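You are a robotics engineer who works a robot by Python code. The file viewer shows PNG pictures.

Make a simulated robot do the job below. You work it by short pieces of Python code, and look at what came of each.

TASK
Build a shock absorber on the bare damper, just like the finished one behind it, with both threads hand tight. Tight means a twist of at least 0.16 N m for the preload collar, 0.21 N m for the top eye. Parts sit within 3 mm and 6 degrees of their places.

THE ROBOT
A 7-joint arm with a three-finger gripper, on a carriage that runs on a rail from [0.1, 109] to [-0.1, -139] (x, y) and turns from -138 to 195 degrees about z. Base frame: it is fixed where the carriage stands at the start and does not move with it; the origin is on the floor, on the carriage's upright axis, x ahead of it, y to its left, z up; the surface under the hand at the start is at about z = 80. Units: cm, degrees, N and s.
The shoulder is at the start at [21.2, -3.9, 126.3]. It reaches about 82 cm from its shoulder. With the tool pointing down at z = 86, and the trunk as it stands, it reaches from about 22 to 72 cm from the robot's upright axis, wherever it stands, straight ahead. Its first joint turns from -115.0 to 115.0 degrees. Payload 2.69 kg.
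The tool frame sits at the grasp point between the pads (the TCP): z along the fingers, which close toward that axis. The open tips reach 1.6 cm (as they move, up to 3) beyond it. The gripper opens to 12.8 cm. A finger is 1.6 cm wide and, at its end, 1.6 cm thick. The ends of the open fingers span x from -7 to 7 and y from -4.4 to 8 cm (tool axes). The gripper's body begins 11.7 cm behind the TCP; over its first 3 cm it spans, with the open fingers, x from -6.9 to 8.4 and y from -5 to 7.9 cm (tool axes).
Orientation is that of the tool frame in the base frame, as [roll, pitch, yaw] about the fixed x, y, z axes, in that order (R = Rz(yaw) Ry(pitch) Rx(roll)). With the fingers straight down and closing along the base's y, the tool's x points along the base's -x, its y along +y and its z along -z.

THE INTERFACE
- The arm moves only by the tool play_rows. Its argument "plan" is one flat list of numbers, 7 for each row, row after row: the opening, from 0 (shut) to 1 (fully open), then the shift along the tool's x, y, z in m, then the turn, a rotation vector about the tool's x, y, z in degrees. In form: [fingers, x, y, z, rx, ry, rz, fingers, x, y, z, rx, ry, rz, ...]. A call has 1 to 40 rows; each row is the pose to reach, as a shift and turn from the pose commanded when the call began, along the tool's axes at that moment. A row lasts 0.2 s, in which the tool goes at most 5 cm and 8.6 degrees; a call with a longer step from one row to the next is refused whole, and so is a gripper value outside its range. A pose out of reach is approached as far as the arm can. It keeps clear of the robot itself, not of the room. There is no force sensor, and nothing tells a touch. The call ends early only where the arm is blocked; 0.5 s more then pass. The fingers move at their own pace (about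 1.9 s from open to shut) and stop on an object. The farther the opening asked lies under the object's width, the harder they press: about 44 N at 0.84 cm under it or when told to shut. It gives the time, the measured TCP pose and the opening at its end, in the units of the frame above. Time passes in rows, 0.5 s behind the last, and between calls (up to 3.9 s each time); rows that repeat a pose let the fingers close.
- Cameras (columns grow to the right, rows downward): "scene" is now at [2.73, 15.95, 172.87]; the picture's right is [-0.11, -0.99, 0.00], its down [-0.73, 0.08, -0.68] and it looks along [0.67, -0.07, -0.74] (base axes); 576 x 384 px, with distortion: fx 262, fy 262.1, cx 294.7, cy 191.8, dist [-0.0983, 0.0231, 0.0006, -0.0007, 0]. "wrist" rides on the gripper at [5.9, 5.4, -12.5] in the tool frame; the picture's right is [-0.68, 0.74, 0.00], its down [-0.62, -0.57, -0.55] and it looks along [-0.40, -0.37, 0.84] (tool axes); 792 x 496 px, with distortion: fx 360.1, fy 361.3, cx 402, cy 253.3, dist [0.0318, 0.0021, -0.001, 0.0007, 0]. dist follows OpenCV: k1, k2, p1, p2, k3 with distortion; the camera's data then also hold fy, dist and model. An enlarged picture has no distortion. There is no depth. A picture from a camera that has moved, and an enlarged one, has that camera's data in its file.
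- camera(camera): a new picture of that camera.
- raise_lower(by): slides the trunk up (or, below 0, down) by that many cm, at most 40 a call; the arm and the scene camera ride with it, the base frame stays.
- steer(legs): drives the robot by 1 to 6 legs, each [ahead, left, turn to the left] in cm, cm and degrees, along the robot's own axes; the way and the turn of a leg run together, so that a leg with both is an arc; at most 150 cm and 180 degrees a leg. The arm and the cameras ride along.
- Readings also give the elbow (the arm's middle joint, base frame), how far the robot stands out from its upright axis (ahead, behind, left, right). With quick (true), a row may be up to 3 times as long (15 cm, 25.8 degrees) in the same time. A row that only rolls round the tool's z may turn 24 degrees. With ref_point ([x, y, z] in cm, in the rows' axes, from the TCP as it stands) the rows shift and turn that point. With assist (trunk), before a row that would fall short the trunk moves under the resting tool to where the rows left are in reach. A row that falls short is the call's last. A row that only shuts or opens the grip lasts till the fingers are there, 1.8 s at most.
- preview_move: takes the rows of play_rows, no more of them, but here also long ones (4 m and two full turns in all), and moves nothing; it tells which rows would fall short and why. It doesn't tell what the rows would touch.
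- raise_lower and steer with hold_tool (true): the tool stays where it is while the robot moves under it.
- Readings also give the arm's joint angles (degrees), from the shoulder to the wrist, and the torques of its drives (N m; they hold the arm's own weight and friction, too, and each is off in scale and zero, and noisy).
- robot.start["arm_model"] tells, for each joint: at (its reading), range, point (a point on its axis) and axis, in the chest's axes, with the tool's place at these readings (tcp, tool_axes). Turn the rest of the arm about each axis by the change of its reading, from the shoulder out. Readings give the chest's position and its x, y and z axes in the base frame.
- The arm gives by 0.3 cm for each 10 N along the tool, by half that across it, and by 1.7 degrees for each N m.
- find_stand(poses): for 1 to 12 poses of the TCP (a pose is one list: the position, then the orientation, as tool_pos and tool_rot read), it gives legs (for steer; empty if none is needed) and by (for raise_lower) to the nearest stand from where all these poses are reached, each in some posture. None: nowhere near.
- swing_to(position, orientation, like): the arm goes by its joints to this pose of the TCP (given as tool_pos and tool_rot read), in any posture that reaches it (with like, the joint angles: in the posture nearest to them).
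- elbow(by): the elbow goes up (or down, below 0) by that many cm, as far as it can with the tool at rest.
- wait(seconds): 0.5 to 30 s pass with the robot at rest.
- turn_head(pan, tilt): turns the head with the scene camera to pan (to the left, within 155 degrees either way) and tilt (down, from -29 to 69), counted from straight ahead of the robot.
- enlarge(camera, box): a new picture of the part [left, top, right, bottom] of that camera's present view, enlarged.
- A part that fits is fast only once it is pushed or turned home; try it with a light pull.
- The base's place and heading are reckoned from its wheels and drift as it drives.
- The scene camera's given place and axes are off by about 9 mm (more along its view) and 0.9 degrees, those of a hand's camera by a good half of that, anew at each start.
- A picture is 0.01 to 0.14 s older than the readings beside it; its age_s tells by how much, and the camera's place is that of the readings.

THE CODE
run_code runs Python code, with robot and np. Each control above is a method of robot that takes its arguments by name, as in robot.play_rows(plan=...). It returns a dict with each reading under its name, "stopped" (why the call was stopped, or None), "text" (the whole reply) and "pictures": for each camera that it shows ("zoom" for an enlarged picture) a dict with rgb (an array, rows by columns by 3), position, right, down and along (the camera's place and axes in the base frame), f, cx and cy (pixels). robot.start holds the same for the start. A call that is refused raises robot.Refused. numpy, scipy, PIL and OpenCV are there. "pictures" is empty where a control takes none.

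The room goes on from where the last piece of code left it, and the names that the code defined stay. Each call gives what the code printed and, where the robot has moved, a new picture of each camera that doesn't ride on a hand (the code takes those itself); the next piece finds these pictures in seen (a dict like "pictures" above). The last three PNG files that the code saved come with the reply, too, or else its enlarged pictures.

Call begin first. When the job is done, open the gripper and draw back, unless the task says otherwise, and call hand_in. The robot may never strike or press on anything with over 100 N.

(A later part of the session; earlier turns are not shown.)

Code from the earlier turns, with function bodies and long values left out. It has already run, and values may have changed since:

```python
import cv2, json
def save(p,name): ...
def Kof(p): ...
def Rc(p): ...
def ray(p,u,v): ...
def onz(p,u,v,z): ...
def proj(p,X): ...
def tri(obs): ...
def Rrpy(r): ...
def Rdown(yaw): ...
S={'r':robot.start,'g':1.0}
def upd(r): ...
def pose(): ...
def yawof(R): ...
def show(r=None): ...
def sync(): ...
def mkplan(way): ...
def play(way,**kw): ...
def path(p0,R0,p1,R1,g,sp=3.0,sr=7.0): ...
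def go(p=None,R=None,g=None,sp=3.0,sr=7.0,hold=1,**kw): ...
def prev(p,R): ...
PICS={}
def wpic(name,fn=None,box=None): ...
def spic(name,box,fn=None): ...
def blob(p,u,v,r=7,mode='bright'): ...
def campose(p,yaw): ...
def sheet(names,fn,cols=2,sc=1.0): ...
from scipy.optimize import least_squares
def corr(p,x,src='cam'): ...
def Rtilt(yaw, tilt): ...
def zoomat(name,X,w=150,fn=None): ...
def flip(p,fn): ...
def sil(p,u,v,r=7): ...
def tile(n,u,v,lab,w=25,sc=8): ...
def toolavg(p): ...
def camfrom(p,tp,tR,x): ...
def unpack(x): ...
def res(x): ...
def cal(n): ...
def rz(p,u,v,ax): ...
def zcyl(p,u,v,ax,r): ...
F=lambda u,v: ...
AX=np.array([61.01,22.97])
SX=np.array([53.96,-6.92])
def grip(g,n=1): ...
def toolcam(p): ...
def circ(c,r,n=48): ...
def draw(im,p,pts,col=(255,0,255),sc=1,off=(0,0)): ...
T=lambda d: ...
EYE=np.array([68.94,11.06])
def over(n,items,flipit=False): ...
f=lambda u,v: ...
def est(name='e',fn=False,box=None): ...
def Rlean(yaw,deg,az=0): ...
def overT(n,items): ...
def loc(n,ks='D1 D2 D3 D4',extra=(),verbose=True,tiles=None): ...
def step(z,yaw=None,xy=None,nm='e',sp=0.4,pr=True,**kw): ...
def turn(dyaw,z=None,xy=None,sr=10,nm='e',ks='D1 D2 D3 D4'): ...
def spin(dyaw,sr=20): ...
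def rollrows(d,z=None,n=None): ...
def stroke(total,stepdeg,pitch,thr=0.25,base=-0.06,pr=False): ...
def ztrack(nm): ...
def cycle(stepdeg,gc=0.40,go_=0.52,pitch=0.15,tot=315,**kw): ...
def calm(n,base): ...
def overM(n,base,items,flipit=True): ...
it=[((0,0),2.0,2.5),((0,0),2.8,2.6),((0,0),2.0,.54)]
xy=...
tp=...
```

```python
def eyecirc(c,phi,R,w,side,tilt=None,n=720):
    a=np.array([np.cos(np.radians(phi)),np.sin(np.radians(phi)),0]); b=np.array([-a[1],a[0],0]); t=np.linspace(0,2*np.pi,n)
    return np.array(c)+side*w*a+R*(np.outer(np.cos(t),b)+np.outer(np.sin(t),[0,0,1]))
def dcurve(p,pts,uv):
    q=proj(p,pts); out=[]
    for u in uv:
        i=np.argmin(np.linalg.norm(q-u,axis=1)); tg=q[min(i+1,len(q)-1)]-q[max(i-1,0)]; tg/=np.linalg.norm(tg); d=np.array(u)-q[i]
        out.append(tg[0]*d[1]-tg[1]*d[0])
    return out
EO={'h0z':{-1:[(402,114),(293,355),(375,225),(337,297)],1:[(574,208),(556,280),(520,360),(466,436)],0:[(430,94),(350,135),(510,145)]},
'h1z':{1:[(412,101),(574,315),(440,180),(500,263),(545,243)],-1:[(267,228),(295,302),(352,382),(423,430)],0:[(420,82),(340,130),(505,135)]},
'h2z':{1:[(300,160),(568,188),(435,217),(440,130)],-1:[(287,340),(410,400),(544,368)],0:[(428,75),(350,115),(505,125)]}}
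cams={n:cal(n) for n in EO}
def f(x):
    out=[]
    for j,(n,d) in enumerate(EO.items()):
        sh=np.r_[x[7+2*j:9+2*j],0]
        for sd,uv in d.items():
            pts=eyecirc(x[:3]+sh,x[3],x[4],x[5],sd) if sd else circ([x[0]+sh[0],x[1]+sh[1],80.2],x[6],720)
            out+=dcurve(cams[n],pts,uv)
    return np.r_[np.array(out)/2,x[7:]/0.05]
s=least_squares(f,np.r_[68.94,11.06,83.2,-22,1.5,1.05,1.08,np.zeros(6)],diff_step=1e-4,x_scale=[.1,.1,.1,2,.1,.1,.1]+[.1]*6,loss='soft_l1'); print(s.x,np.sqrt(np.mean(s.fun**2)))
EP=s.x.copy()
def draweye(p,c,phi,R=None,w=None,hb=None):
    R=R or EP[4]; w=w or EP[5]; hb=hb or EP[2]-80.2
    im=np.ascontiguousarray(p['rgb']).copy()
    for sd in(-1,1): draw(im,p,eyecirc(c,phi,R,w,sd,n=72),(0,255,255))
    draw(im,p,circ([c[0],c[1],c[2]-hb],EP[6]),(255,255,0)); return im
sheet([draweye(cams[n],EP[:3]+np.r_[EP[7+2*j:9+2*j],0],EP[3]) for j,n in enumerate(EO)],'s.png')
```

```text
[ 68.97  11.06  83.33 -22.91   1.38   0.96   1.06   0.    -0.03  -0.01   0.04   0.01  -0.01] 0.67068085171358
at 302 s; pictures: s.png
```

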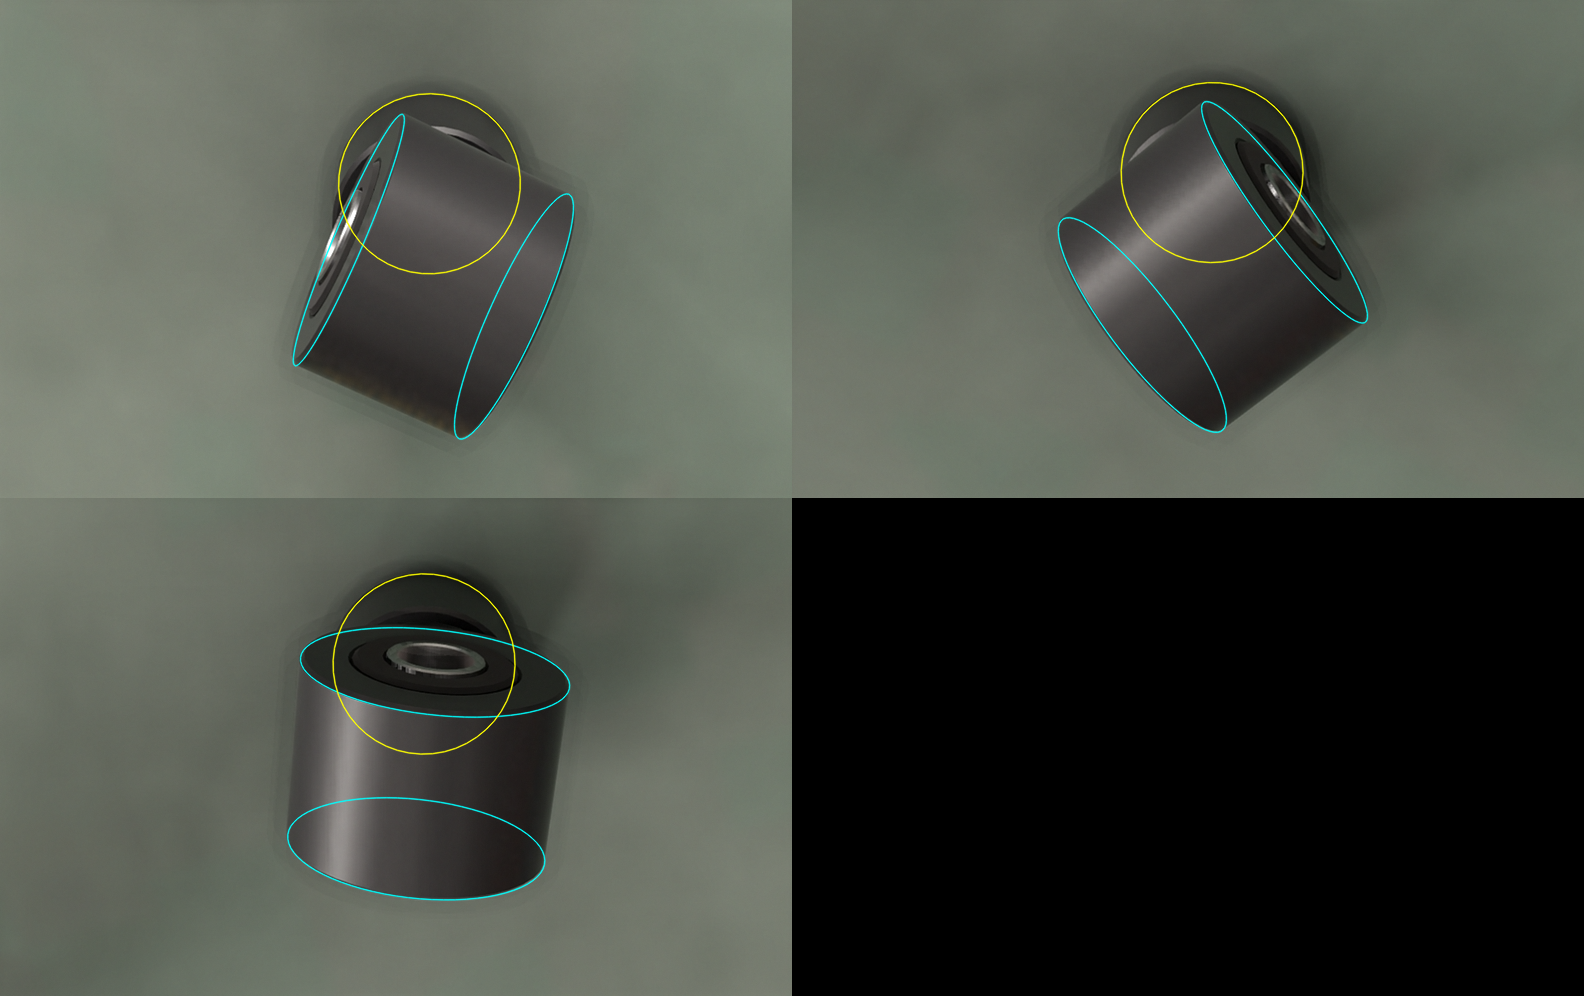

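```python
PSI=-82.9
EO_T=0.135*np.array([0.866,0.5,0])
xy=EP[:2]-(Rdown(PSI)@EO_T)[:2]-[0.02,0.05]
go([*xy,92],PSI,g=0.4); go([*xy,88.5],sp=1.5); go([*xy,84.75],sp=0.7,hold=2); show(); est('p1'); wpic('p1z',False,box=[320,165,490,275])
# eye model in tool frame: bore axis is at right angles to the far finger
def draweyeT(n,c,phi=120):
    p=toolcam(PICS[n]); im=np.ascontiguousarray(p['rgb']).copy()
    for sd in(-1,1): draw(im,p,eyecirc(c,phi,EP[4],EP[5],sd,n=72),(0,255,255))
    draw(im,p,circ([c[0],c[1],c[2]+3.13],EP[6]),(255,255,0)); return im
save({'rgb':draweyeT('p1z',EO_T+[0,0,1.27])},'s.png')
```

```text
t 308.0 pos [68.99, 10.84, 84.63] rot [-180.0, 0.1, 97.0] yaw -83.0 grip 5.14 stop None 
   q [24.9, -16.6, 68.8, 56.3, -17.5, 64.3, 57.2] tau [0.89, -1.43, -18.54, -4.12, 0.1, -0.19, -0.08]
est [69.02 10.84 84.62] cmd [68.9  10.88 84.75] tilt(x,y deg) [ 0.07 -0.1 ] yaw -82.92
at 308 s; pictures: scene, s.png
```

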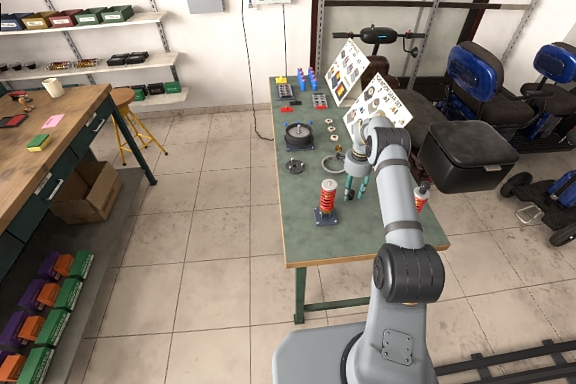

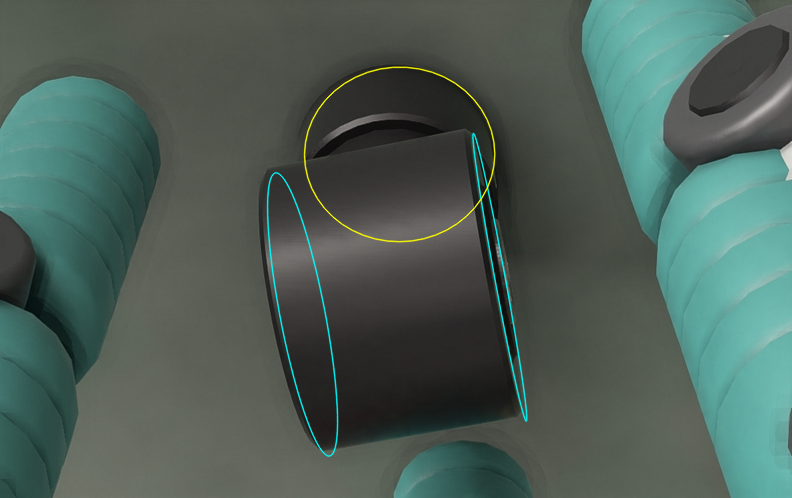

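```python
go(S['p']+[-0.03,0.04,0],sp=0.2)
grip(0.26,1); grip(0.2,1); show(); grip(0.15,2); show(); wpic('p1z',False,box=[320,165,490,275])
go(S['p']+[0,0,1.5],sp=0.5); go(S['p']+[0,0,4],sp=1.5,hold=2); wpic('p2z',False,box=[320,165,490,275]); show()
sheet([draweyeT(n,EO_T+[0,0,1.27]) for n in('p1z','p2z')],'s.png')
```

```text
t 309.9 pos [68.9, 10.9, 84.68] rot [-180.0, 0.1, 97.1] yaw -82.9 grip 2.69 stop None 
   q [24.9, -16.6, 68.8, 56.3, -17.5, 64.3, 57.2] tau [0.88, -1.11, -18.41, -4.16, -0.02, -0.23, -0.08]
t 311.1 pos [68.91, 10.91, 84.68] rot [-180.0, 0.1, 97.0] yaw -83.0 grip 2.64 stop None 
   q [24.9, -16.6, 68.8, 56.4, -17.5, 64.2, 57.2] tau [0.81, -1.09, -18.33, -4.35, 0.0, -0.09, -0.11]
t 313.4 pos [68.89, 11.0, 90.15] rot [-180.0, 0.1, 97.1] yaw -82.9 grip 2.64 stop None 
   q [24.3, -15.9, 62.0, 57.3, -19.9, 71.4, 54.8] tau [0.24, -0.94, -18.28, -5.02, 0.03, 0.0, -0.14]
at 313 s; pictures: scene, s.png
```

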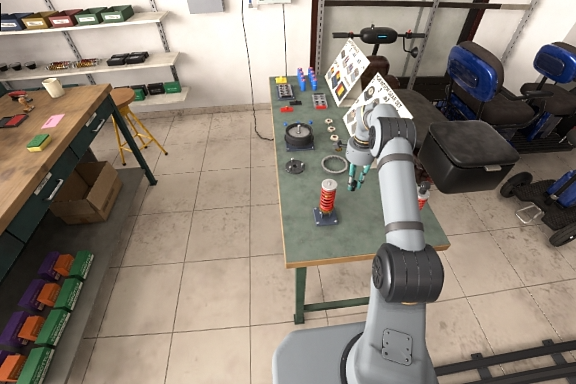

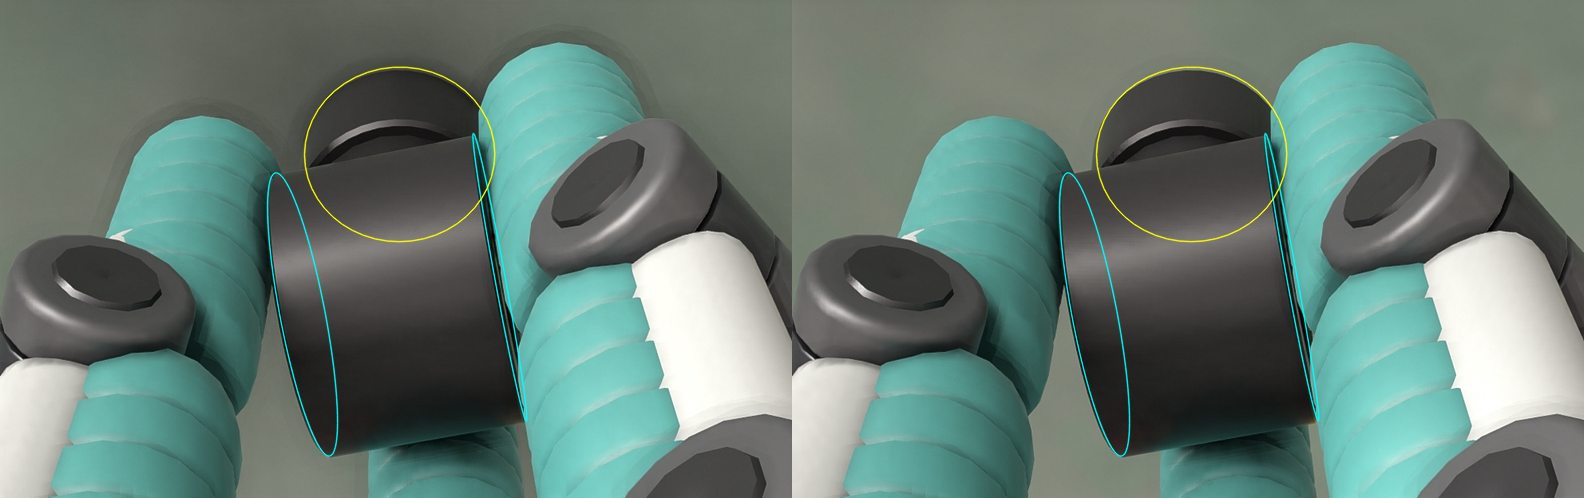

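```python
EO_T=0.09*np.array([0.866,0.5,0])
CO=np.zeros(2)
def exy(yaw): return AX+CO-(Rdown(yaw)@EO_T)[:2]
go(np.r_[S['p'][:2],103],sp=2.5); go([66,15,108],sp=2.5); go([*AX,108],-45,sp=2.5); go(R=50); go([*exy(150),108],150)
def eyerel(tp,tR): return (tp+tR@(EO_T+[0,0,4.45]))-np.r_[AX,0]
tp,tR=step(104.5,xy=exy(150),sp=0.8); print('eye base',eyerel(tp,tR))
wpic('p2z',False,box=[300,90,510,275]); im=draweyeT('p2z',EO_T+[0,0,1.32]); p=calm('p2z','e')
for z,r in[(98.2,2.5),(98.2,.53),(99.29,.4)]: draw(im,p,circ([*AX,z],r),(255,0,255))
save({'rgb':im},'s.png'); show()
```

```text
e map [ 60.98  22.9  104.3 ] rel AX [-0.03 -0.07] map-odo [-0.15 -0.06 -0.04] map-cmd [ 0.02 -0.15 -0.2 ] tilt [-0.23  0.08] yaw 149.9 ['D2', 'D3', 'D4'] rms 0.16
    z read 104.34 grip 2.64 tau [1.02, -1.24, -15.45, -4.58, 0.07, -0.17, -0.13] q7 -164.1
eye base [-0.   -0.14 99.85]
t 326.1 pos [61.1, 23.04, 104.34] rot [180.0, 0.2, -30.1] yaw 149.9 grip 2.64 stop None 
   q [34.3, -43.9, 35.7, 74.4, -23.8, 83.0, -164.1] tau [1.02, -1.24, -15.45, -4.58, 0.07, -0.17, -0.13]
at 326 s; pictures: scene, s.png
```

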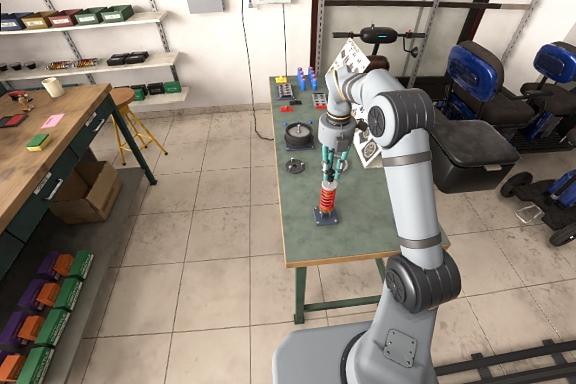

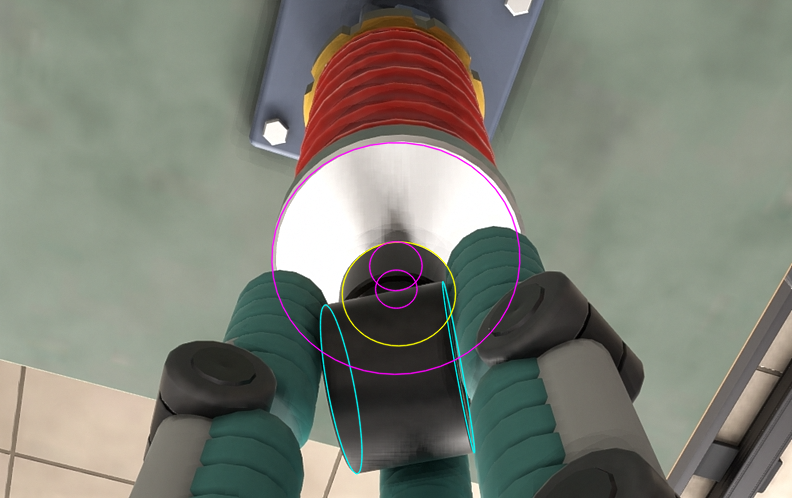

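```python
CO=np.array([-0.02,0.11])
tp,tR=step(104.25,xy=exy(150),sp=0.2); e=eyerel(tp,tR); print('eye base',e)
if np.linalg.norm(e[:2])>0.06: CO=CO-0.7*e[:2]
for z in (103.95,103.7,103.5,103.3,103.1):
    tp,tR=step(z,xy=exy(150),sp=0.25); print('eye base',eyerel(tp,tR))
    if tp[2]-z>0.03: print('contact'); break
wpic('p2z',False,box=[300,90,510,275]); im=draweyeT('p2z',EO_T+[0,0,1.32]); p=calm('p2z','e')
for z,r in[(98.2,2.5)]: draw(im,p,circ([*AX,z],r),(255,0,255))
save({'rgb':im},'s.png'); spic('sz',[295,160,365,205]);
```

```text
e map [ 60.96  23.09 104.1 ] rel AX [-0.05  0.12] map-odo [-0.04 -0.05 -0.04] map-cmd [ 0.02 -0.07 -0.15] tilt [-0.3   0.07] yaw 149.8 ['D2', 'D3', 'D4'] rms 0.19
    z read 104.16 grip 2.64 tau [0.7, -1.01, -15.37, -4.97, 0.03, 0.04, -0.16] q7 -163.6
eye base [-0.02  0.05 99.65]
e map [ 60.95  23.11 103.75] rel AX [-0.06  0.14] map-odo [-0.09 -0.04 -0.03] map-cmd [ 0.01 -0.05 -0.2 ] tilt [-0.22  0.05] yaw 149.8 ['D2', 'D3', 'D4'] rms 0.13
    z read 103.72 grip 2.64 tau [1.06, -1.48, -14.92, -4.61, 0.11, -0.18, -0.06] q7 -163.4
eye base [-0.03  0.06 99.3 ]
e map [ 60.98  23.07 103.51] rel AX [-0.03  0.1 ] map-odo [-0.06  0.02 -0.02] map-cmd [ 0.04 -0.09 -0.19] tilt [-0.29 -0.03] yaw 149.8 ['D2', 'D3', 'D4'] rms 0.13
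    z read 103.58 grip 2.64 tau [0.28, -1.59, -15.53, -4.96, 0.18, -0.12, -0.08] q7 -163.1
eye base [-0.01  0.02 99.06]
e map [ 60.94  23.   103.39] rel AX [-0.07  0.03] map-odo [-0.09 -0.08 -0.03] map-cmd [-0.   -0.16 -0.11] tilt [-0.22 -0.03] yaw 149.8 ['D2', 'D3', 'D4'] rms 0.14
    z read 103.4 grip 2.64 tau [-0.61, -2.07, -14.68, -4.71, 0.72, -0.05, -0.11] q7 -163.0
eye base [-0.04 -0.05 98.94]
e map [ 60.93  23.   103.38] rel AX [-0.08  0.03] map-odo [-0.1  -0.08 -0.04] map-cmd [-0.01 -0.15  0.08] tilt [-0.15 -0.06] yaw 149.8 ['D2', 'D3', 'D4'] rms 0.17
    z read 103.4 grip 2.64 tau [-0.63, -2.21, -12.7, -3.52, 0.68, -0.09, -0.11] q7 -162.9
eye base [-0.04 -0.05 98.93]
contact
at 330 s; pictures: scene, s.png, sz.png
```

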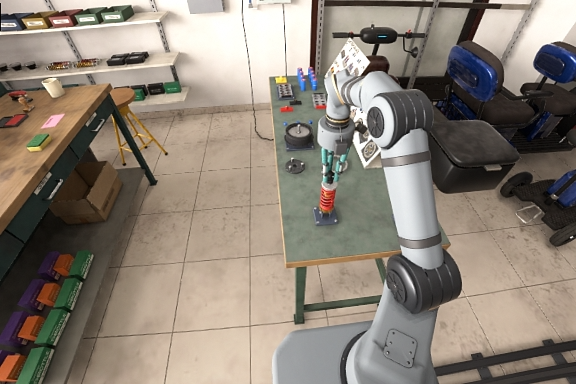

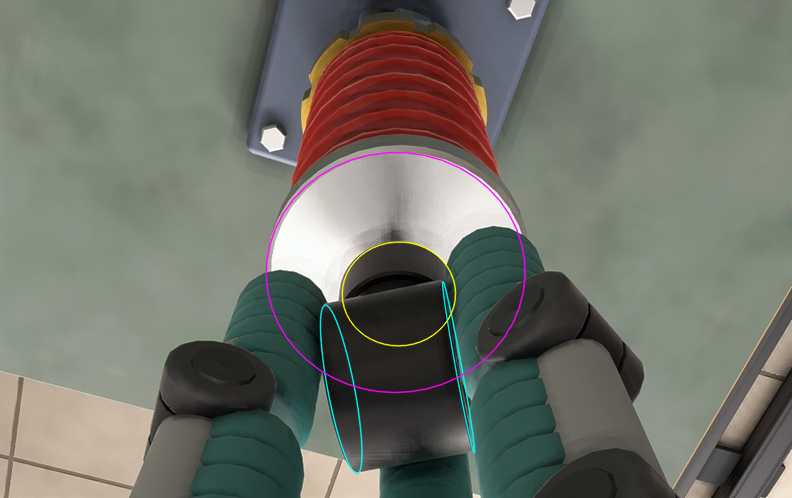

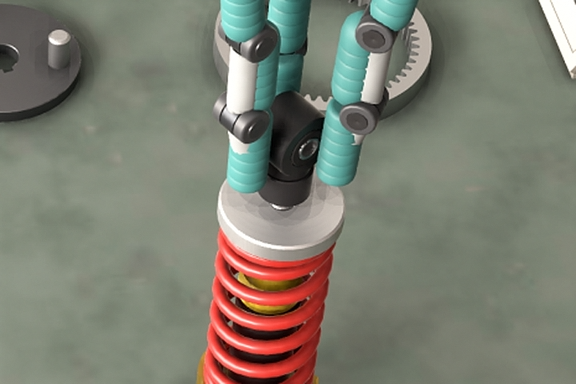

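```python
CO=np.array([-0.02,0.03])
def eroll(d,dz=0):
    y0=yawof(S['R']); z0=S['p'][2]; n=int(np.ceil(abs(d)/8.4))
    return play([(S['g'],np.r_[exy(y0+d*k/n),z0+dz*k/n],Rdown(y0+d*k/n)) for k in range(1,n+1)])
def estroke(total,stepdeg,pitch=0.15,thr=0.12,base=-0.06,every=4):
    done=0; out=[]; i=0
    while done<total-1e-6:
        d=min(stepdeg,total-done); r=eroll(-d,-pitch*d/360); done+=d; i+=1
        t7=r['joint torques'][6]-base; lag=(yawof(Rrpy(r['tool_rot']))-yawof(S['R'])+180)%360-180
        out.append(round(t7,2))
        hit=t7>thr or lag>1.5 or r['stopped']
        if i%every==0 or hit or done>=total-1e-6:
            wpic('e',False); tp,tR=loc('e',verbose=False)
            print('yaw %.0f lag %.1f zcmd %.2f z %.2f'%(yawof(S['R']),lag,S['p'][2],tp[2]),'eye',eyerel(tp,tR),'grip',r['grip_width'],'tau',r['joint torques'],out); out=[]
        if hit: print('TORQUE at',done); return True
    return False
go(np.r_[exy(150),103.25],sp=0.2)
hit=estroke(300,15)
wpic('p2z',False,box=[300,90,510,275]); save({'rgb':draweyeT('p2z',EO_T+[0,0,1.32])},'s.png'); show()
```

```text
yaw 90 lag 0.2 zcmd 103.23 z 103.39 eye [-0.01 -0.   98.94] grip 2.64 tau [-1.07, -1.8, -12.09, -3.7, 0.74, 0.18, -0.06] [0.0, 0.01, -0.01, 0.0]
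yaw 30 lag 0.2 zcmd 103.20 z 103.36 eye [ 0.01  0.02 98.91] grip 2.64 tau [-0.45, -1.47, -12.57, -3.19, 0.49, -0.04, -0.08] [-0.01, -0.01, -0.03, -0.02]
yaw -30 lag 0.2 zcmd 103.18 z 103.41 eye [ 0.01 -0.   98.96] grip 2.64 tau [-1.19, -1.86, -11.2, -2.71, 0.83, 0.1, -0.06] [-0.03, -0.02, 0.01, 0.0]
yaw -90 lag 0.2 zcmd 103.15 z 103.41 eye [ 0.01 -0.02 98.96] grip 2.64 tau [-0.83, -1.58, -11.23, -2.97, 0.74, 0.01, -0.08] [0.01, 0.0, 0.01, -0.02]
yaw -150 lag 0.3 zcmd 103.13 z 103.19 eye [ 0.02 -0.07 98.74] grip 2.64 tau [-0.11, -1.15, -11.15, -2.98, 0.54, -0.06, -0.06] [0.0, 0.01, 0.02, 0.0]
t 344.8 pos [60.91, 23.0, 103.18] rot [179.9, -0.3, 30.3] yaw -149.7 grip 2.64 stop None 
   q [20.2, -25.5, 31.2, 85.5, -20.7, 74.3, 134.4] tau [-0.11, -1.15, -11.15, -2.98, 0.54, -0.06, -0.06]
at 345 s; pictures: scene, s.png
```

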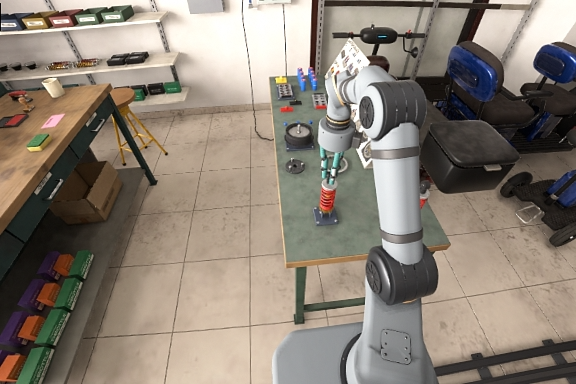

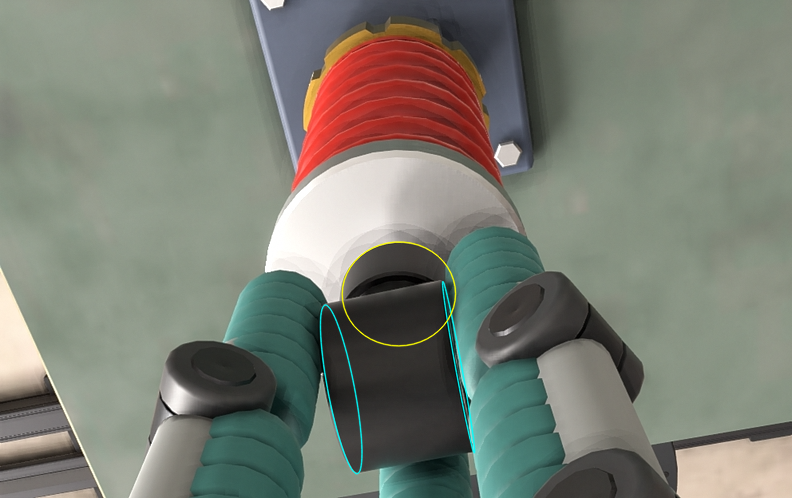

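```python
z0=S['p'][2]
step(z0+0.55,sp=0.2); wpic('k1',False,box=[300,90,510,275])
step(z0+0.15,sp=0.2); wpic('k2',False,box=[300,90,510,275])
sheet(['k1','k2'],'s.png')
```

```text
e map [ 60.89  22.92 103.23] rel AX [-0.12 -0.05] map-odo [-0.11 -0.03  0.03] map-cmd [-0.01 -0.08 -0.45] tilt [-0.14  0.07] yaw -149.8 ['D3', 'D4'] rms 0.12
    z read 103.2 grip 2.64 tau [0.41, -1.09, -16.3, -6.55, 0.08, -0.25, -0.13] q7 134.0
e map [ 60.88  22.92 103.23] rel AX [-0.13 -0.05] map-odo [-0.13 -0.02  0.04] map-cmd [-0.02 -0.08 -0.04] tilt [-0.05  0.06] yaw -149.8 ['D3', 'D4'] rms 0.16
    z read 103.19 grip 2.64 tau [0.53, -1.15, -13.06, -4.38, 0.09, -0.36, -0.1] q7 134.0
at 347 s; pictures: scene, s.png
```

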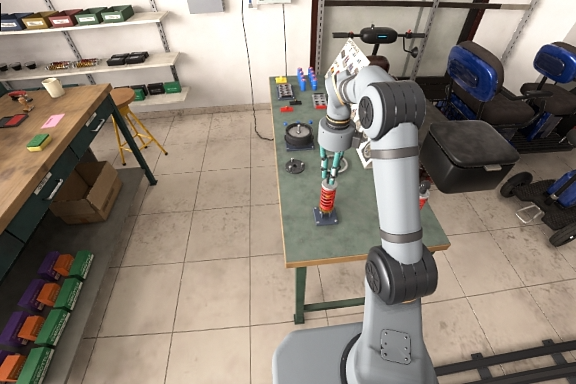

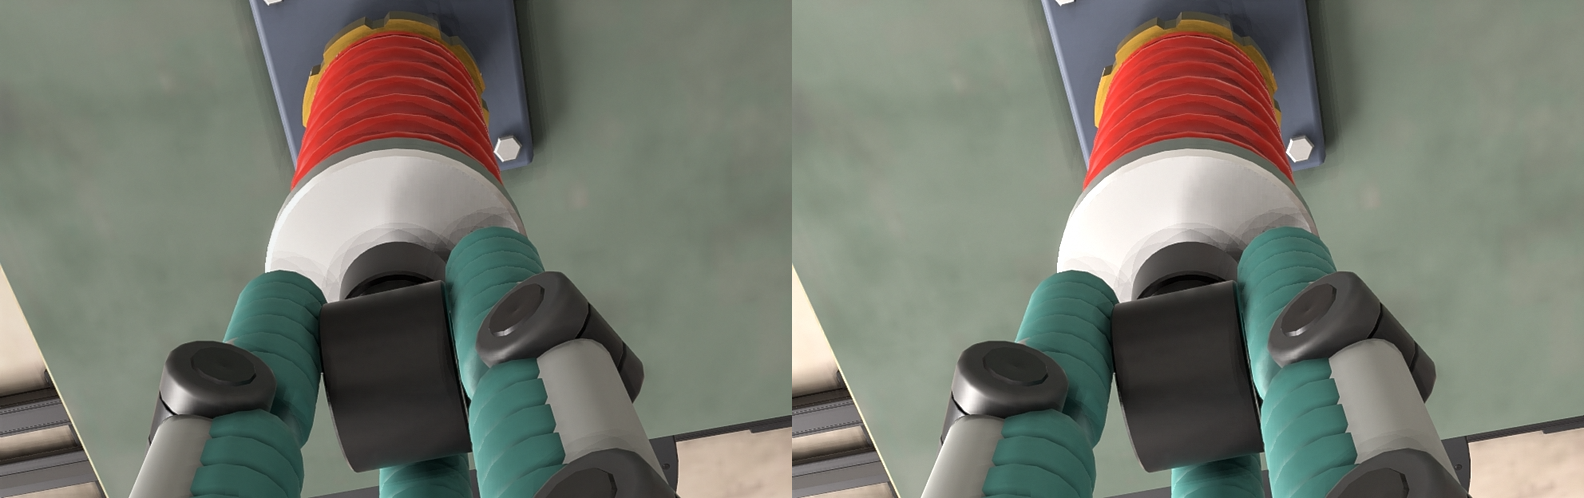

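```python
PHI=120.
def rewind(d=300):
    global EO_T,PHI
    y0=yawof(S['R']); grip(0.38,2); spin(d)
    w=Rdown(y0)@EO_T
    if round(d/60)%2: w=-w
    EO_T=Rdown(y0+d).T@w
    PHI=np.degrees(np.arctan2(EO_T[1],EO_T[0]))+90
    go(np.r_[exy(y0+d),S['p'][2]],sp=0.2)
CO=np.array([-0.02,0.0])
rewind(); print(EO_T,PHI); wpic('e',False); tp,tR=loc('e'); print(eyerel(tp,tR))
wpic('k1',False,box=[300,120,510,290]); a=draweyeT('k1',EO_T+[0,0,1.32],PHI)
grip(0.24,1); grip(0.17,2); show(); wpic('k2',False,box=[300,120,510,290]); b=draweyeT('k2',EO_T+[0,0,1.32],PHI)
sheet([a,b],'s.png')
```

```text
[-0.08  0.04  0.  ] 240.0007277808274
e map [ 61.08  22.99 102.97] rel AX [0.07 0.02] map-odo [-0.11 -0.05 -0.02] map-cmd [-0.    0.02 -0.31] tilt [-0.09  0.15] yaw 150.1 ['D2', 'D3', 'D4'] rms 0.17
[-0.03  0.03 98.52]
t 353.9 pos [61.02, 22.94, 103.0] rot [-180.0, 0.1, -30.0] yaw 150.0 grip 2.65 stop None 
   q [33.3, -42.6, 36.1, 77.2, -22.2, 79.0, -163.2] tau [-0.34, -1.77, -15.49, -5.37, 0.5, -0.37, -0.12]
at 354 s; pictures: scene, s.png
```

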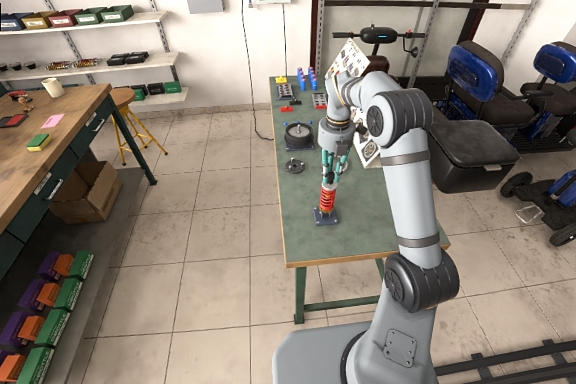

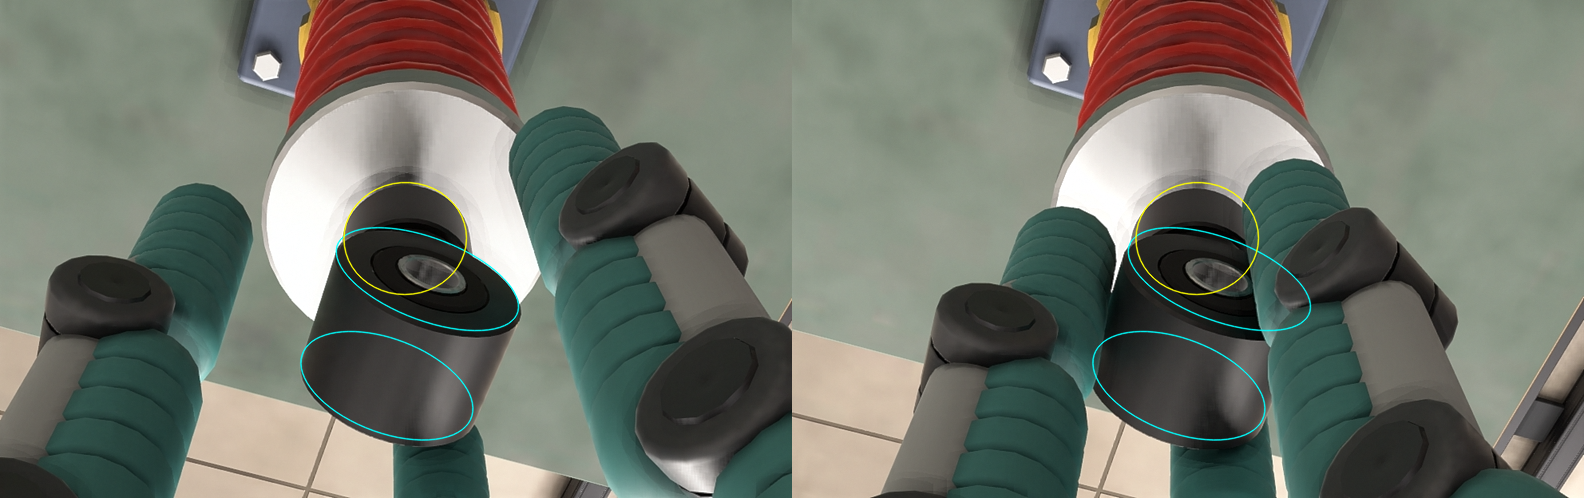

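```python
CO=np.array([-0.02,-0.03])
hit=estroke(300,10,every=10); ims=[draweyeT(wpic('k1',False,box=[300,120,510,290]) and 'k1',EO_T+[0,0,1.1],PHI)]
if not hit:
    rewind(); grip(0.24,1); grip(0.17,2); show()
    hit=estroke(300,10,every=10); ims.append(draweyeT(wpic('k1',False,box=[300,120,510,290]) and 'k1',EO_T+[0,0,1.1],PHI))
sheet(ims,'s.png'); spic('sz',[295,160,365,205]);
```

```text
yaw 50 lag 0.0 zcmd 103.23 z 103.03 eye [-0.02  0.06 98.58] grip 2.65 tau [1.03, -0.18, -16.42, -5.67, -0.35, -0.73, -0.04] [-0.01, 0.01, 0.0, 0.02, 0.0, 0.01, 0.0, 0.02, -0.04, 0.02]
yaw -50 lag 0.1 zcmd 103.19 z 102.94 eye [ 0.05  0.03 98.49] grip 2.65 tau [1.69, 0.12, -15.89, -5.14, -0.65, -0.3, -0.06] [0.0, 0.01, 0.0, 0.01, 0.0, 0.01, 0.01, 0.0, -0.01, 0.0]
yaw -150 lag -0.0 zcmd 103.15 z 102.96 eye [-0.02 -0.08 98.51] grip 2.65 tau [0.3, -0.86, -17.29, -6.44, 0.07, -0.62, -0.06] [0.0, 0.01, -0.11, 0.0, 0.01, 0.01, 0.01, 0.02, 0.0, 0.0]
t 384.0 pos [60.9, 22.9, 103.08] rot [-179.9, 0.4, -30.2] yaw 149.8 grip 2.56 stop None 
   q [33.5, -42.6, 35.7, 77.3, -22.2, 79.3, -163.3] tau [1.76, -0.25, -14.81, -4.81, -0.71, -0.16, -0.18]
yaw 50 lag -0.0 zcmd 103.11 z 103.06 eye [-0.01  0.04 98.61] grip 2.56 tau [0.3, -1.08, -13.86, -3.92, -0.04, 0.86, -0.07] [0.02, 0.0, -0.01, 0.0, 0.01, -0.01, 0.0, -0.02, 0.0, -0.01]
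yaw -50 lag -0.3 zcmd 103.07 z 103.01 eye [ 0.05  0.01 98.56] grip 2.56 tau [0.28, -0.99, -14.8, -4.3, 0.1, -0.09, -0.07] [0.02, -0.01, 0.02, -0.02, -0.01, 0.02, 0.0, 0.02, 0.0, -0.01]
yaw -150 lag -0.1 zcmd 103.03 z 103.02 eye [ 0.   -0.08 98.57] grip 2.56 tau [-0.03, -0.89, -17.39, -6.61, 0.15, -0.69, -0.06] [-0.04, 0.0, 0.0, 0.02, 0.02, 0.01, -0.01, 0.0, 0.01, 0.0]
at 406 s; pictures: scene, s.png, sz.png
```

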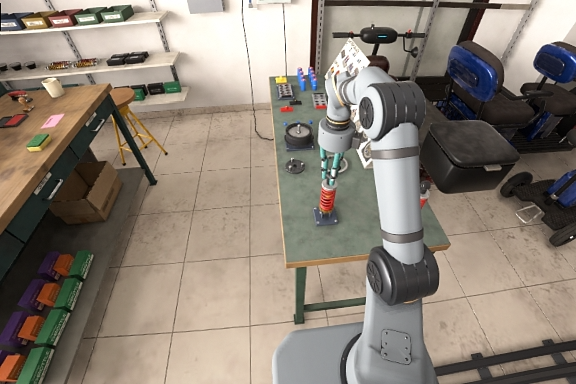

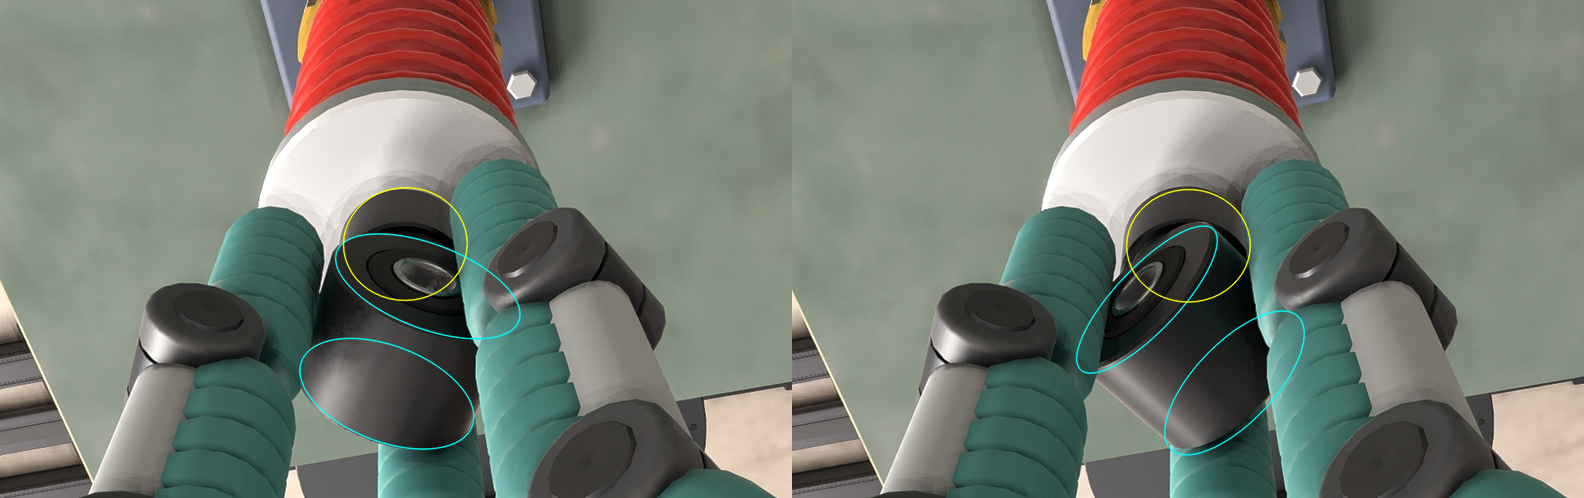

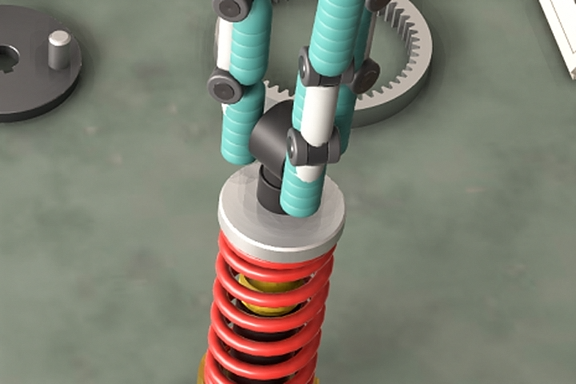

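```python
ims=[]
for k in range(2):
    rewind(); grip(0.24,1); grip(0.17,2); show()
    hit=estroke(300,7.5,pitch=0.22,every=10,thr=0.1); wpic('k1',False,box=[300,120,510,290]); ims.append(draweyeT('k1',EO_T+[0,0,1.2],PHI))
    if hit: break
sheet(ims,'s.png'); spic('sz',[295,160,365,205]);
```

```text
t 413.9 pos [60.92, 22.98, 102.99] rot [-179.8, 0.3, -30.2] yaw 149.8 grip 2.65 stop None 
   q [33.3, -42.6, 35.9, 77.3, -22.2, 79.1, -163.0] tau [0.73, -1.18, -15.01, -4.46, -0.05, 0.01, -0.12]
yaw 75 lag -0.0 zcmd 102.98 z 102.97 eye [-0.07 -0.04 98.52] grip 2.65 tau [0.3, -0.74, -16.55, -5.43, 0.02, -0.38, -0.06] [-0.01, 0.0, -0.01, 0.0, 0.0, -0.01, 0.02, 0.0, -0.07, 0.0]
yaw 0 lag -0.1 zcmd 102.93 z 102.94 eye [-0.02  0.03 98.49] grip 2.65 tau [1.51, 0.15, -17.55, -6.01, -0.62, -0.59, -0.06] [-0.02, 0.0, 0.01, -0.01, 0.01, 0.01, 0.01, -0.02, -0.04, 0.0]
yaw -75 lag 0.2 zcmd 102.89 z 102.99 eye [ 0.04  0.02 98.54] grip 2.65 tau [1.46, -0.12, -17.29, -6.19, -0.58, -0.53, -0.05] [-0.01, 0.0, 0.0, -0.02, 0.0, -0.02, 0.01, 0.02, 0.02, 0.01]
yaw -150 lag -0.1 zcmd 102.84 z 102.97 eye [ 0.06 -0.04 98.52] grip 2.65 tau [0.99, -0.84, -17.22, -6.55, 0.26, -0.59, -0.11] [0.0, 0.0, 0.02, 0.01, 0.01, 0.01, -0.01, 0.0, 0.01, -0.05]
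t 442.2 pos [61.1, 22.9, 103.02] rot [-179.8, 0.1, -30.2] yaw 149.8 grip 2.62 stop None 
   q [34.1, -43.6, 36.1, 76.9, -22.2, 79.1, -163.0] tau [0.94, -0.79, -14.86, -4.69, -0.22, 0.01, -0.14]
yaw 75 lag 0.2 zcmd 102.80 z 102.97 eye [-0.06  0.03 98.52] grip 2.62 tau [1.7, 0.03, -15.29, -4.6, -0.67, -0.33, -0.05] [-0.01, 0.0, -0.01, 0.0, -0.01, -0.02, 0.0, -0.01, 0.01, 0.01]
yaw 0 lag -0.1 zcmd 102.75 z 102.99 eye [ 0.02  0.05 98.54] grip 2.62 tau [2.12, 0.49, -15.98, -4.85, -0.9, -0.33, -0.08] [0.0, -0.02, -0.02, -0.01, 0.0, -0.02, 0.01, 0.01, 0.04, -0.02]
yaw -75 lag -0.0 zcmd 102.70 z 102.98 eye [ 0.06 -0.02 98.53] grip 2.62 tau [1.79, 0.19, -14.81, -4.63, -0.78, 0.36, -0.04] [-0.02, -0.01, -0.01, 0.01, -0.02, -0.01, 0.01, 0.0, 0.04, 0.02]
yaw -150 lag -0.0 zcmd 102.66 z 102.93 eye [-0.01 -0.08 98.48] grip 2.62 tau [0.62, -0.56, -16.52, -6.29, -0.28, -0.37, -0.07] [0.01, 0.01, -0.02, -0.01, 0.01, 0.02, -0.02, -0.01, -0.08, -0.01]
at 463 s; pictures: scene, s.png, sz.png
```

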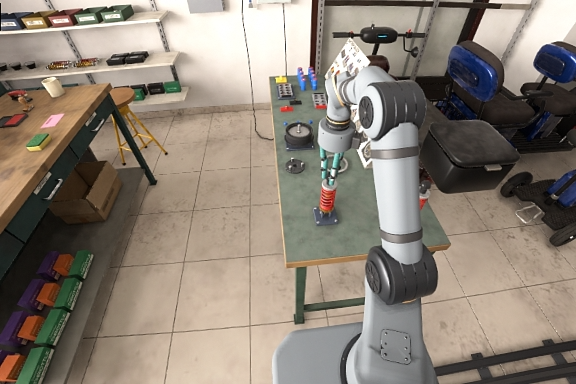

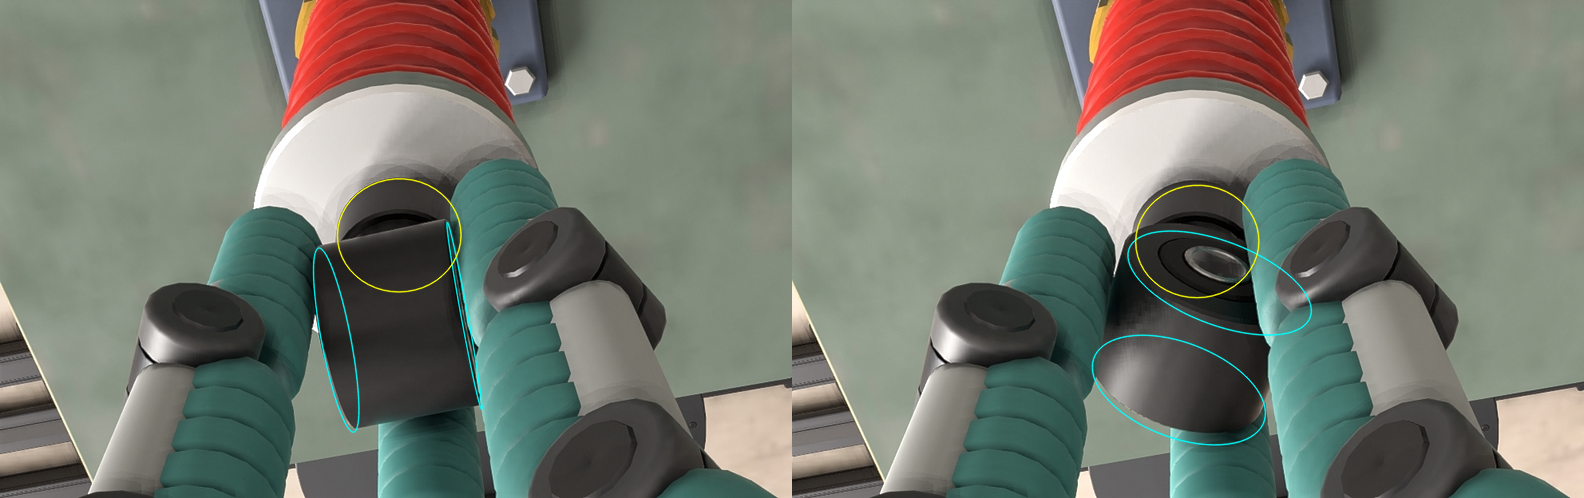

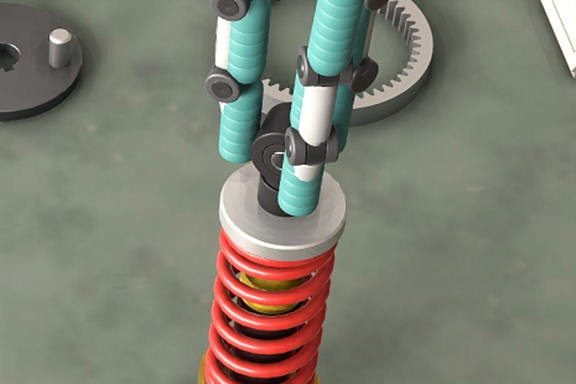

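```python
rewind()
wpic('e',False); tp,tR=loc('e')
S['p']=tp.copy(); S['R']=tR.copy(); CO=np.zeros(2)
go(np.r_[exy(150),102.65],150,sp=0.2,hold=2); wpic('e',False); tp,tR=loc('e'); print(eyerel(tp,tR))
grip(0.24,1); grip(0.16,2); show(); wpic('k0',False,box=[300,120,510,290]); ims=[draweyeT('k0',EO_T+[0,0,1.3],PHI)]
hit=estroke(300,6,pitch=0.15,every=10,thr=0.1); wpic('k1',False,box=[300,120,510,290]); ims.append(draweyeT('k1',EO_T+[0,0,1.3],PHI))
sheet(ims,'s.png'); spic('sz',[295,160,365,205]);
```

```text
e map [ 60.92  22.75 102.95] rel AX [-0.09 -0.22] map-odo [-0.11 -0.06 -0.03] map-cmd [-0.02 -0.11  0.3 ] tilt [-0.29  0.15] yaw 149.8 ['D2', 'D3', 'D4'] rms 0.16
e map [ 60.96  22.83 102.74] rel AX [-0.05 -0.14] map-odo [-0.   -0.03 -0.05] map-cmd [-0.01 -0.07  0.09] tilt [0.16 0.14] yaw 149.8 ['D2', 'D3', 'D4'] rms 0.21
[ 0.01 -0.05 98.29]
t 472.0 pos [60.98, 22.92, 102.79] rot [-179.8, -0.2, -29.7] yaw 150.3 grip 2.55 stop None 
   q [34.3, -43.9, 36.0, 77.8, -22.0, 78.0, -162.8] tau [0.77, -1.4, -15.17, -4.59, 0.14, -0.13, -0.17]
yaw 90 lag 0.0 zcmd 102.63 z 102.65 eye [ 0.04 -0.03 98.2 ] grip 2.55 tau [-0.95, -1.93, -14.74, -4.13, 0.89, 0.34, -0.05] [0.0, -0.02, 0.0, -0.09, -0.09, -0.06, -0.01, 0.01, -0.01, 0.01]
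yaw 30 lag 0.2 zcmd 102.60 z 102.72 eye [ 0.03 -0.   98.27] grip 2.55 tau [-1.21, -2.04, -15.65, -4.6, 1.18, 0.43, -0.06] [0.01, -0.01, -0.06, -0.01, 0.02, -0.01, 0.03, 0.01, -0.11, 0.0]
yaw -30 lag -0.0 zcmd 102.58 z 102.68 eye [ 0.02 -0.05 98.23] grip 2.55 tau [-0.68, -2.12, -16.09, -5.34, 0.97, -0.11, -0.03] [0.01, 0.0, 0.03, -0.02, -0.01, 0.03, 0.01, -0.02, -0.01, 0.03]
yaw -90 lag -0.1 zcmd 102.55 z 102.62 eye [ 0.02 -0.05 98.17] grip 2.55 tau [-1.17, -1.89, -15.91, -5.45, 0.81, -0.09, -0.08] [0.0, 0.01, 0.01, -0.02, -0.02, 0.02, 0.01, 0.0, 0.01, -0.02]
yaw -144 lag 0.2 zcmd 102.53 z 102.62 eye [-0.03 -0.07 98.17] grip 2.55 tau [-1.31, -1.9, -16.05, -5.53, 0.94, -0.2, 0.07] [0.01, 0.0, 0.01, 0.01, -0.01, 0.04, 0.06, 0.07, 0.13]
TORQUE at 294
at 497 s; pictures: scene, s.png, sz.png
```

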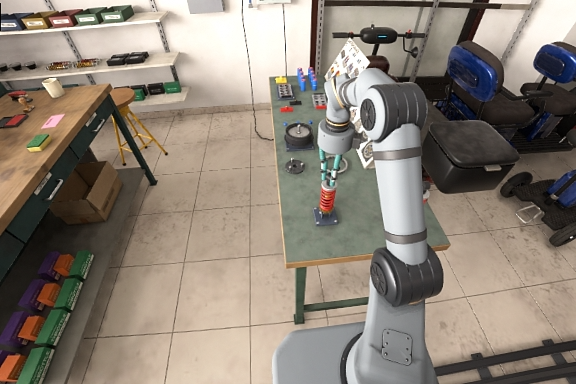

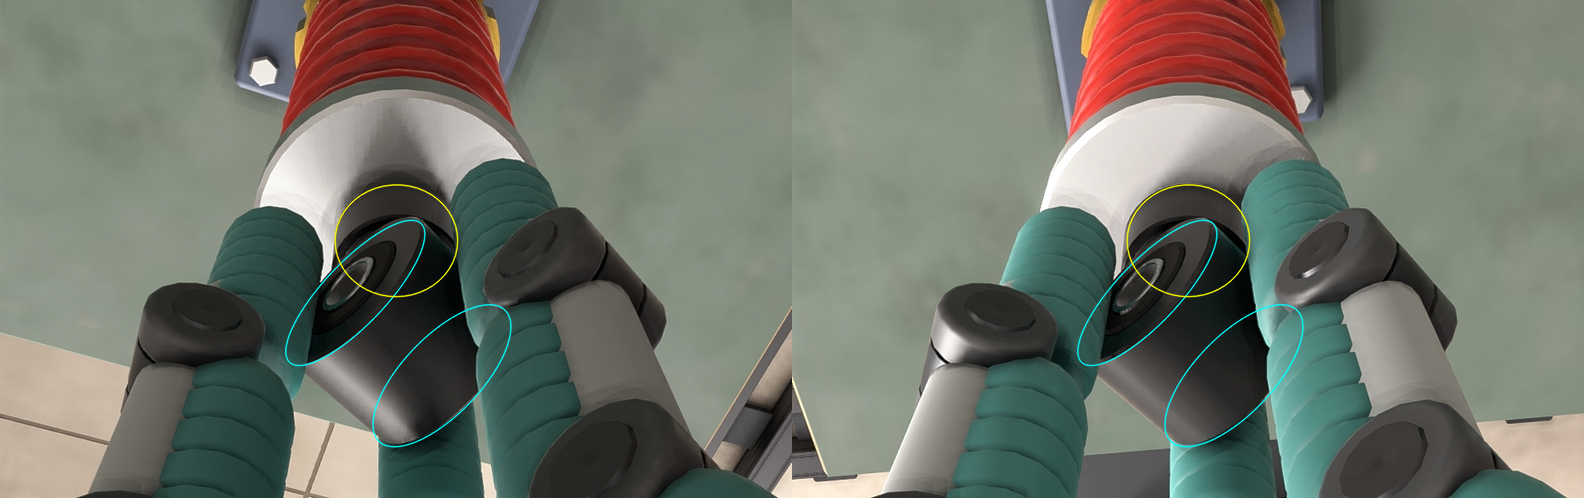

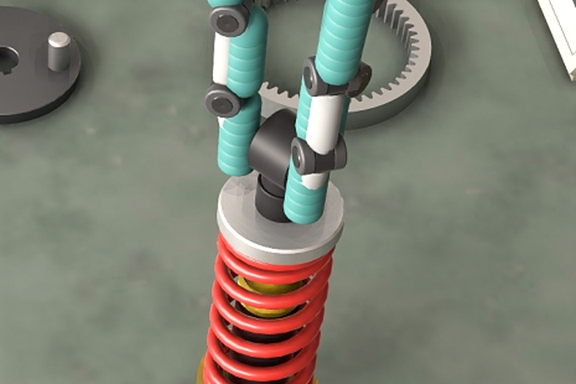

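```python
CO=np.array([0,-0.06])
for i in range(15):
    r=eroll(-2.5); t7=r['joint torques'][6]+0.06
    print('yaw cmd %.1f got %.1f tau7 %.2f'%(yawof(S['R']),yawof(Rrpy(r['tool_rot'])),t7),r['tool_pos'],r['grip_width'],r['joint angles'][6])
    if t7>0.38 or r['joint angles'][6]>166: break
wpic('k1',False,box=[300,120,510,290]); save({'rgb':draweyeT('k1',EO_T+[0,0,1.3],PHI)},'s.png')
ims=[]
for ph in (90,80):
    ims+=[draweye(cal(n),[*SX,101.3],ph,hb=3.13) for n in ('c0s','z0')] if np.allclose(PICS['z0']['position'],PICS['a2']['position']) else []
sheet([cv2.resize(i[300:498,300:560],None,fx=3,fy=3,interpolation=cv2.INTER_CUBIC) for i in ims],'s2.png')
```

```text
yaw cmd -146.5 got -146.0 tau7 0.11 [61.09, 22.96, 102.59] 2.55 132.1
yaw cmd -149.0 got -148.6 tau7 0.11 [61.09, 22.96, 102.59] 2.55 134.6
yaw cmd -151.5 got -150.9 tau7 0.08 [61.09, 22.96, 102.59] 2.55 136.9
yaw cmd -154.0 got -153.5 tau7 0.12 [61.09, 22.96, 102.59] 2.55 139.4
yaw cmd -156.5 got -155.9 tau7 0.13 [61.08, 22.96, 102.59] 2.55 141.5
yaw cmd -159.0 got -158.3 tau7 0.14 [61.08, 22.96, 102.59] 2.55 144.0
yaw cmd -161.5 got -161.0 tau7 0.16 [61.08, 22.96, 102.59] 2.55 146.4
yaw cmd -164.0 got -163.3 tau7 0.18 [61.08, 22.95, 102.59] 2.55 148.8
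yaw cmd -166.5 got -165.9 tau7 0.17 [61.07, 22.95, 102.59] 2.55 151.2
yaw cmd -169.0 got -168.4 tau7 0.20 [61.06, 22.95, 102.59] 2.55 153.8
yaw cmd -171.5 got -170.7 tau7 0.20 [61.06, 22.95, 102.59] 2.55 156.1
yaw cmd -174.0 got -173.3 tau7 0.18 [61.05, 22.95, 102.59] 2.55 158.8
yaw cmd -176.5 got -175.8 tau7 0.22 [61.05, 22.95, 102.59] 2.55 161.0
yaw cmd -179.0 got -178.1 tau7 0.23 [61.05, 22.95, 102.59] 2.55 163.3
yaw cmd 178.5 got 179.1 tau7 0.21 [61.05, 22.96, 102.77] 2.55 165.9
at 505 s; pictures: scene, s.png, s2.png
```

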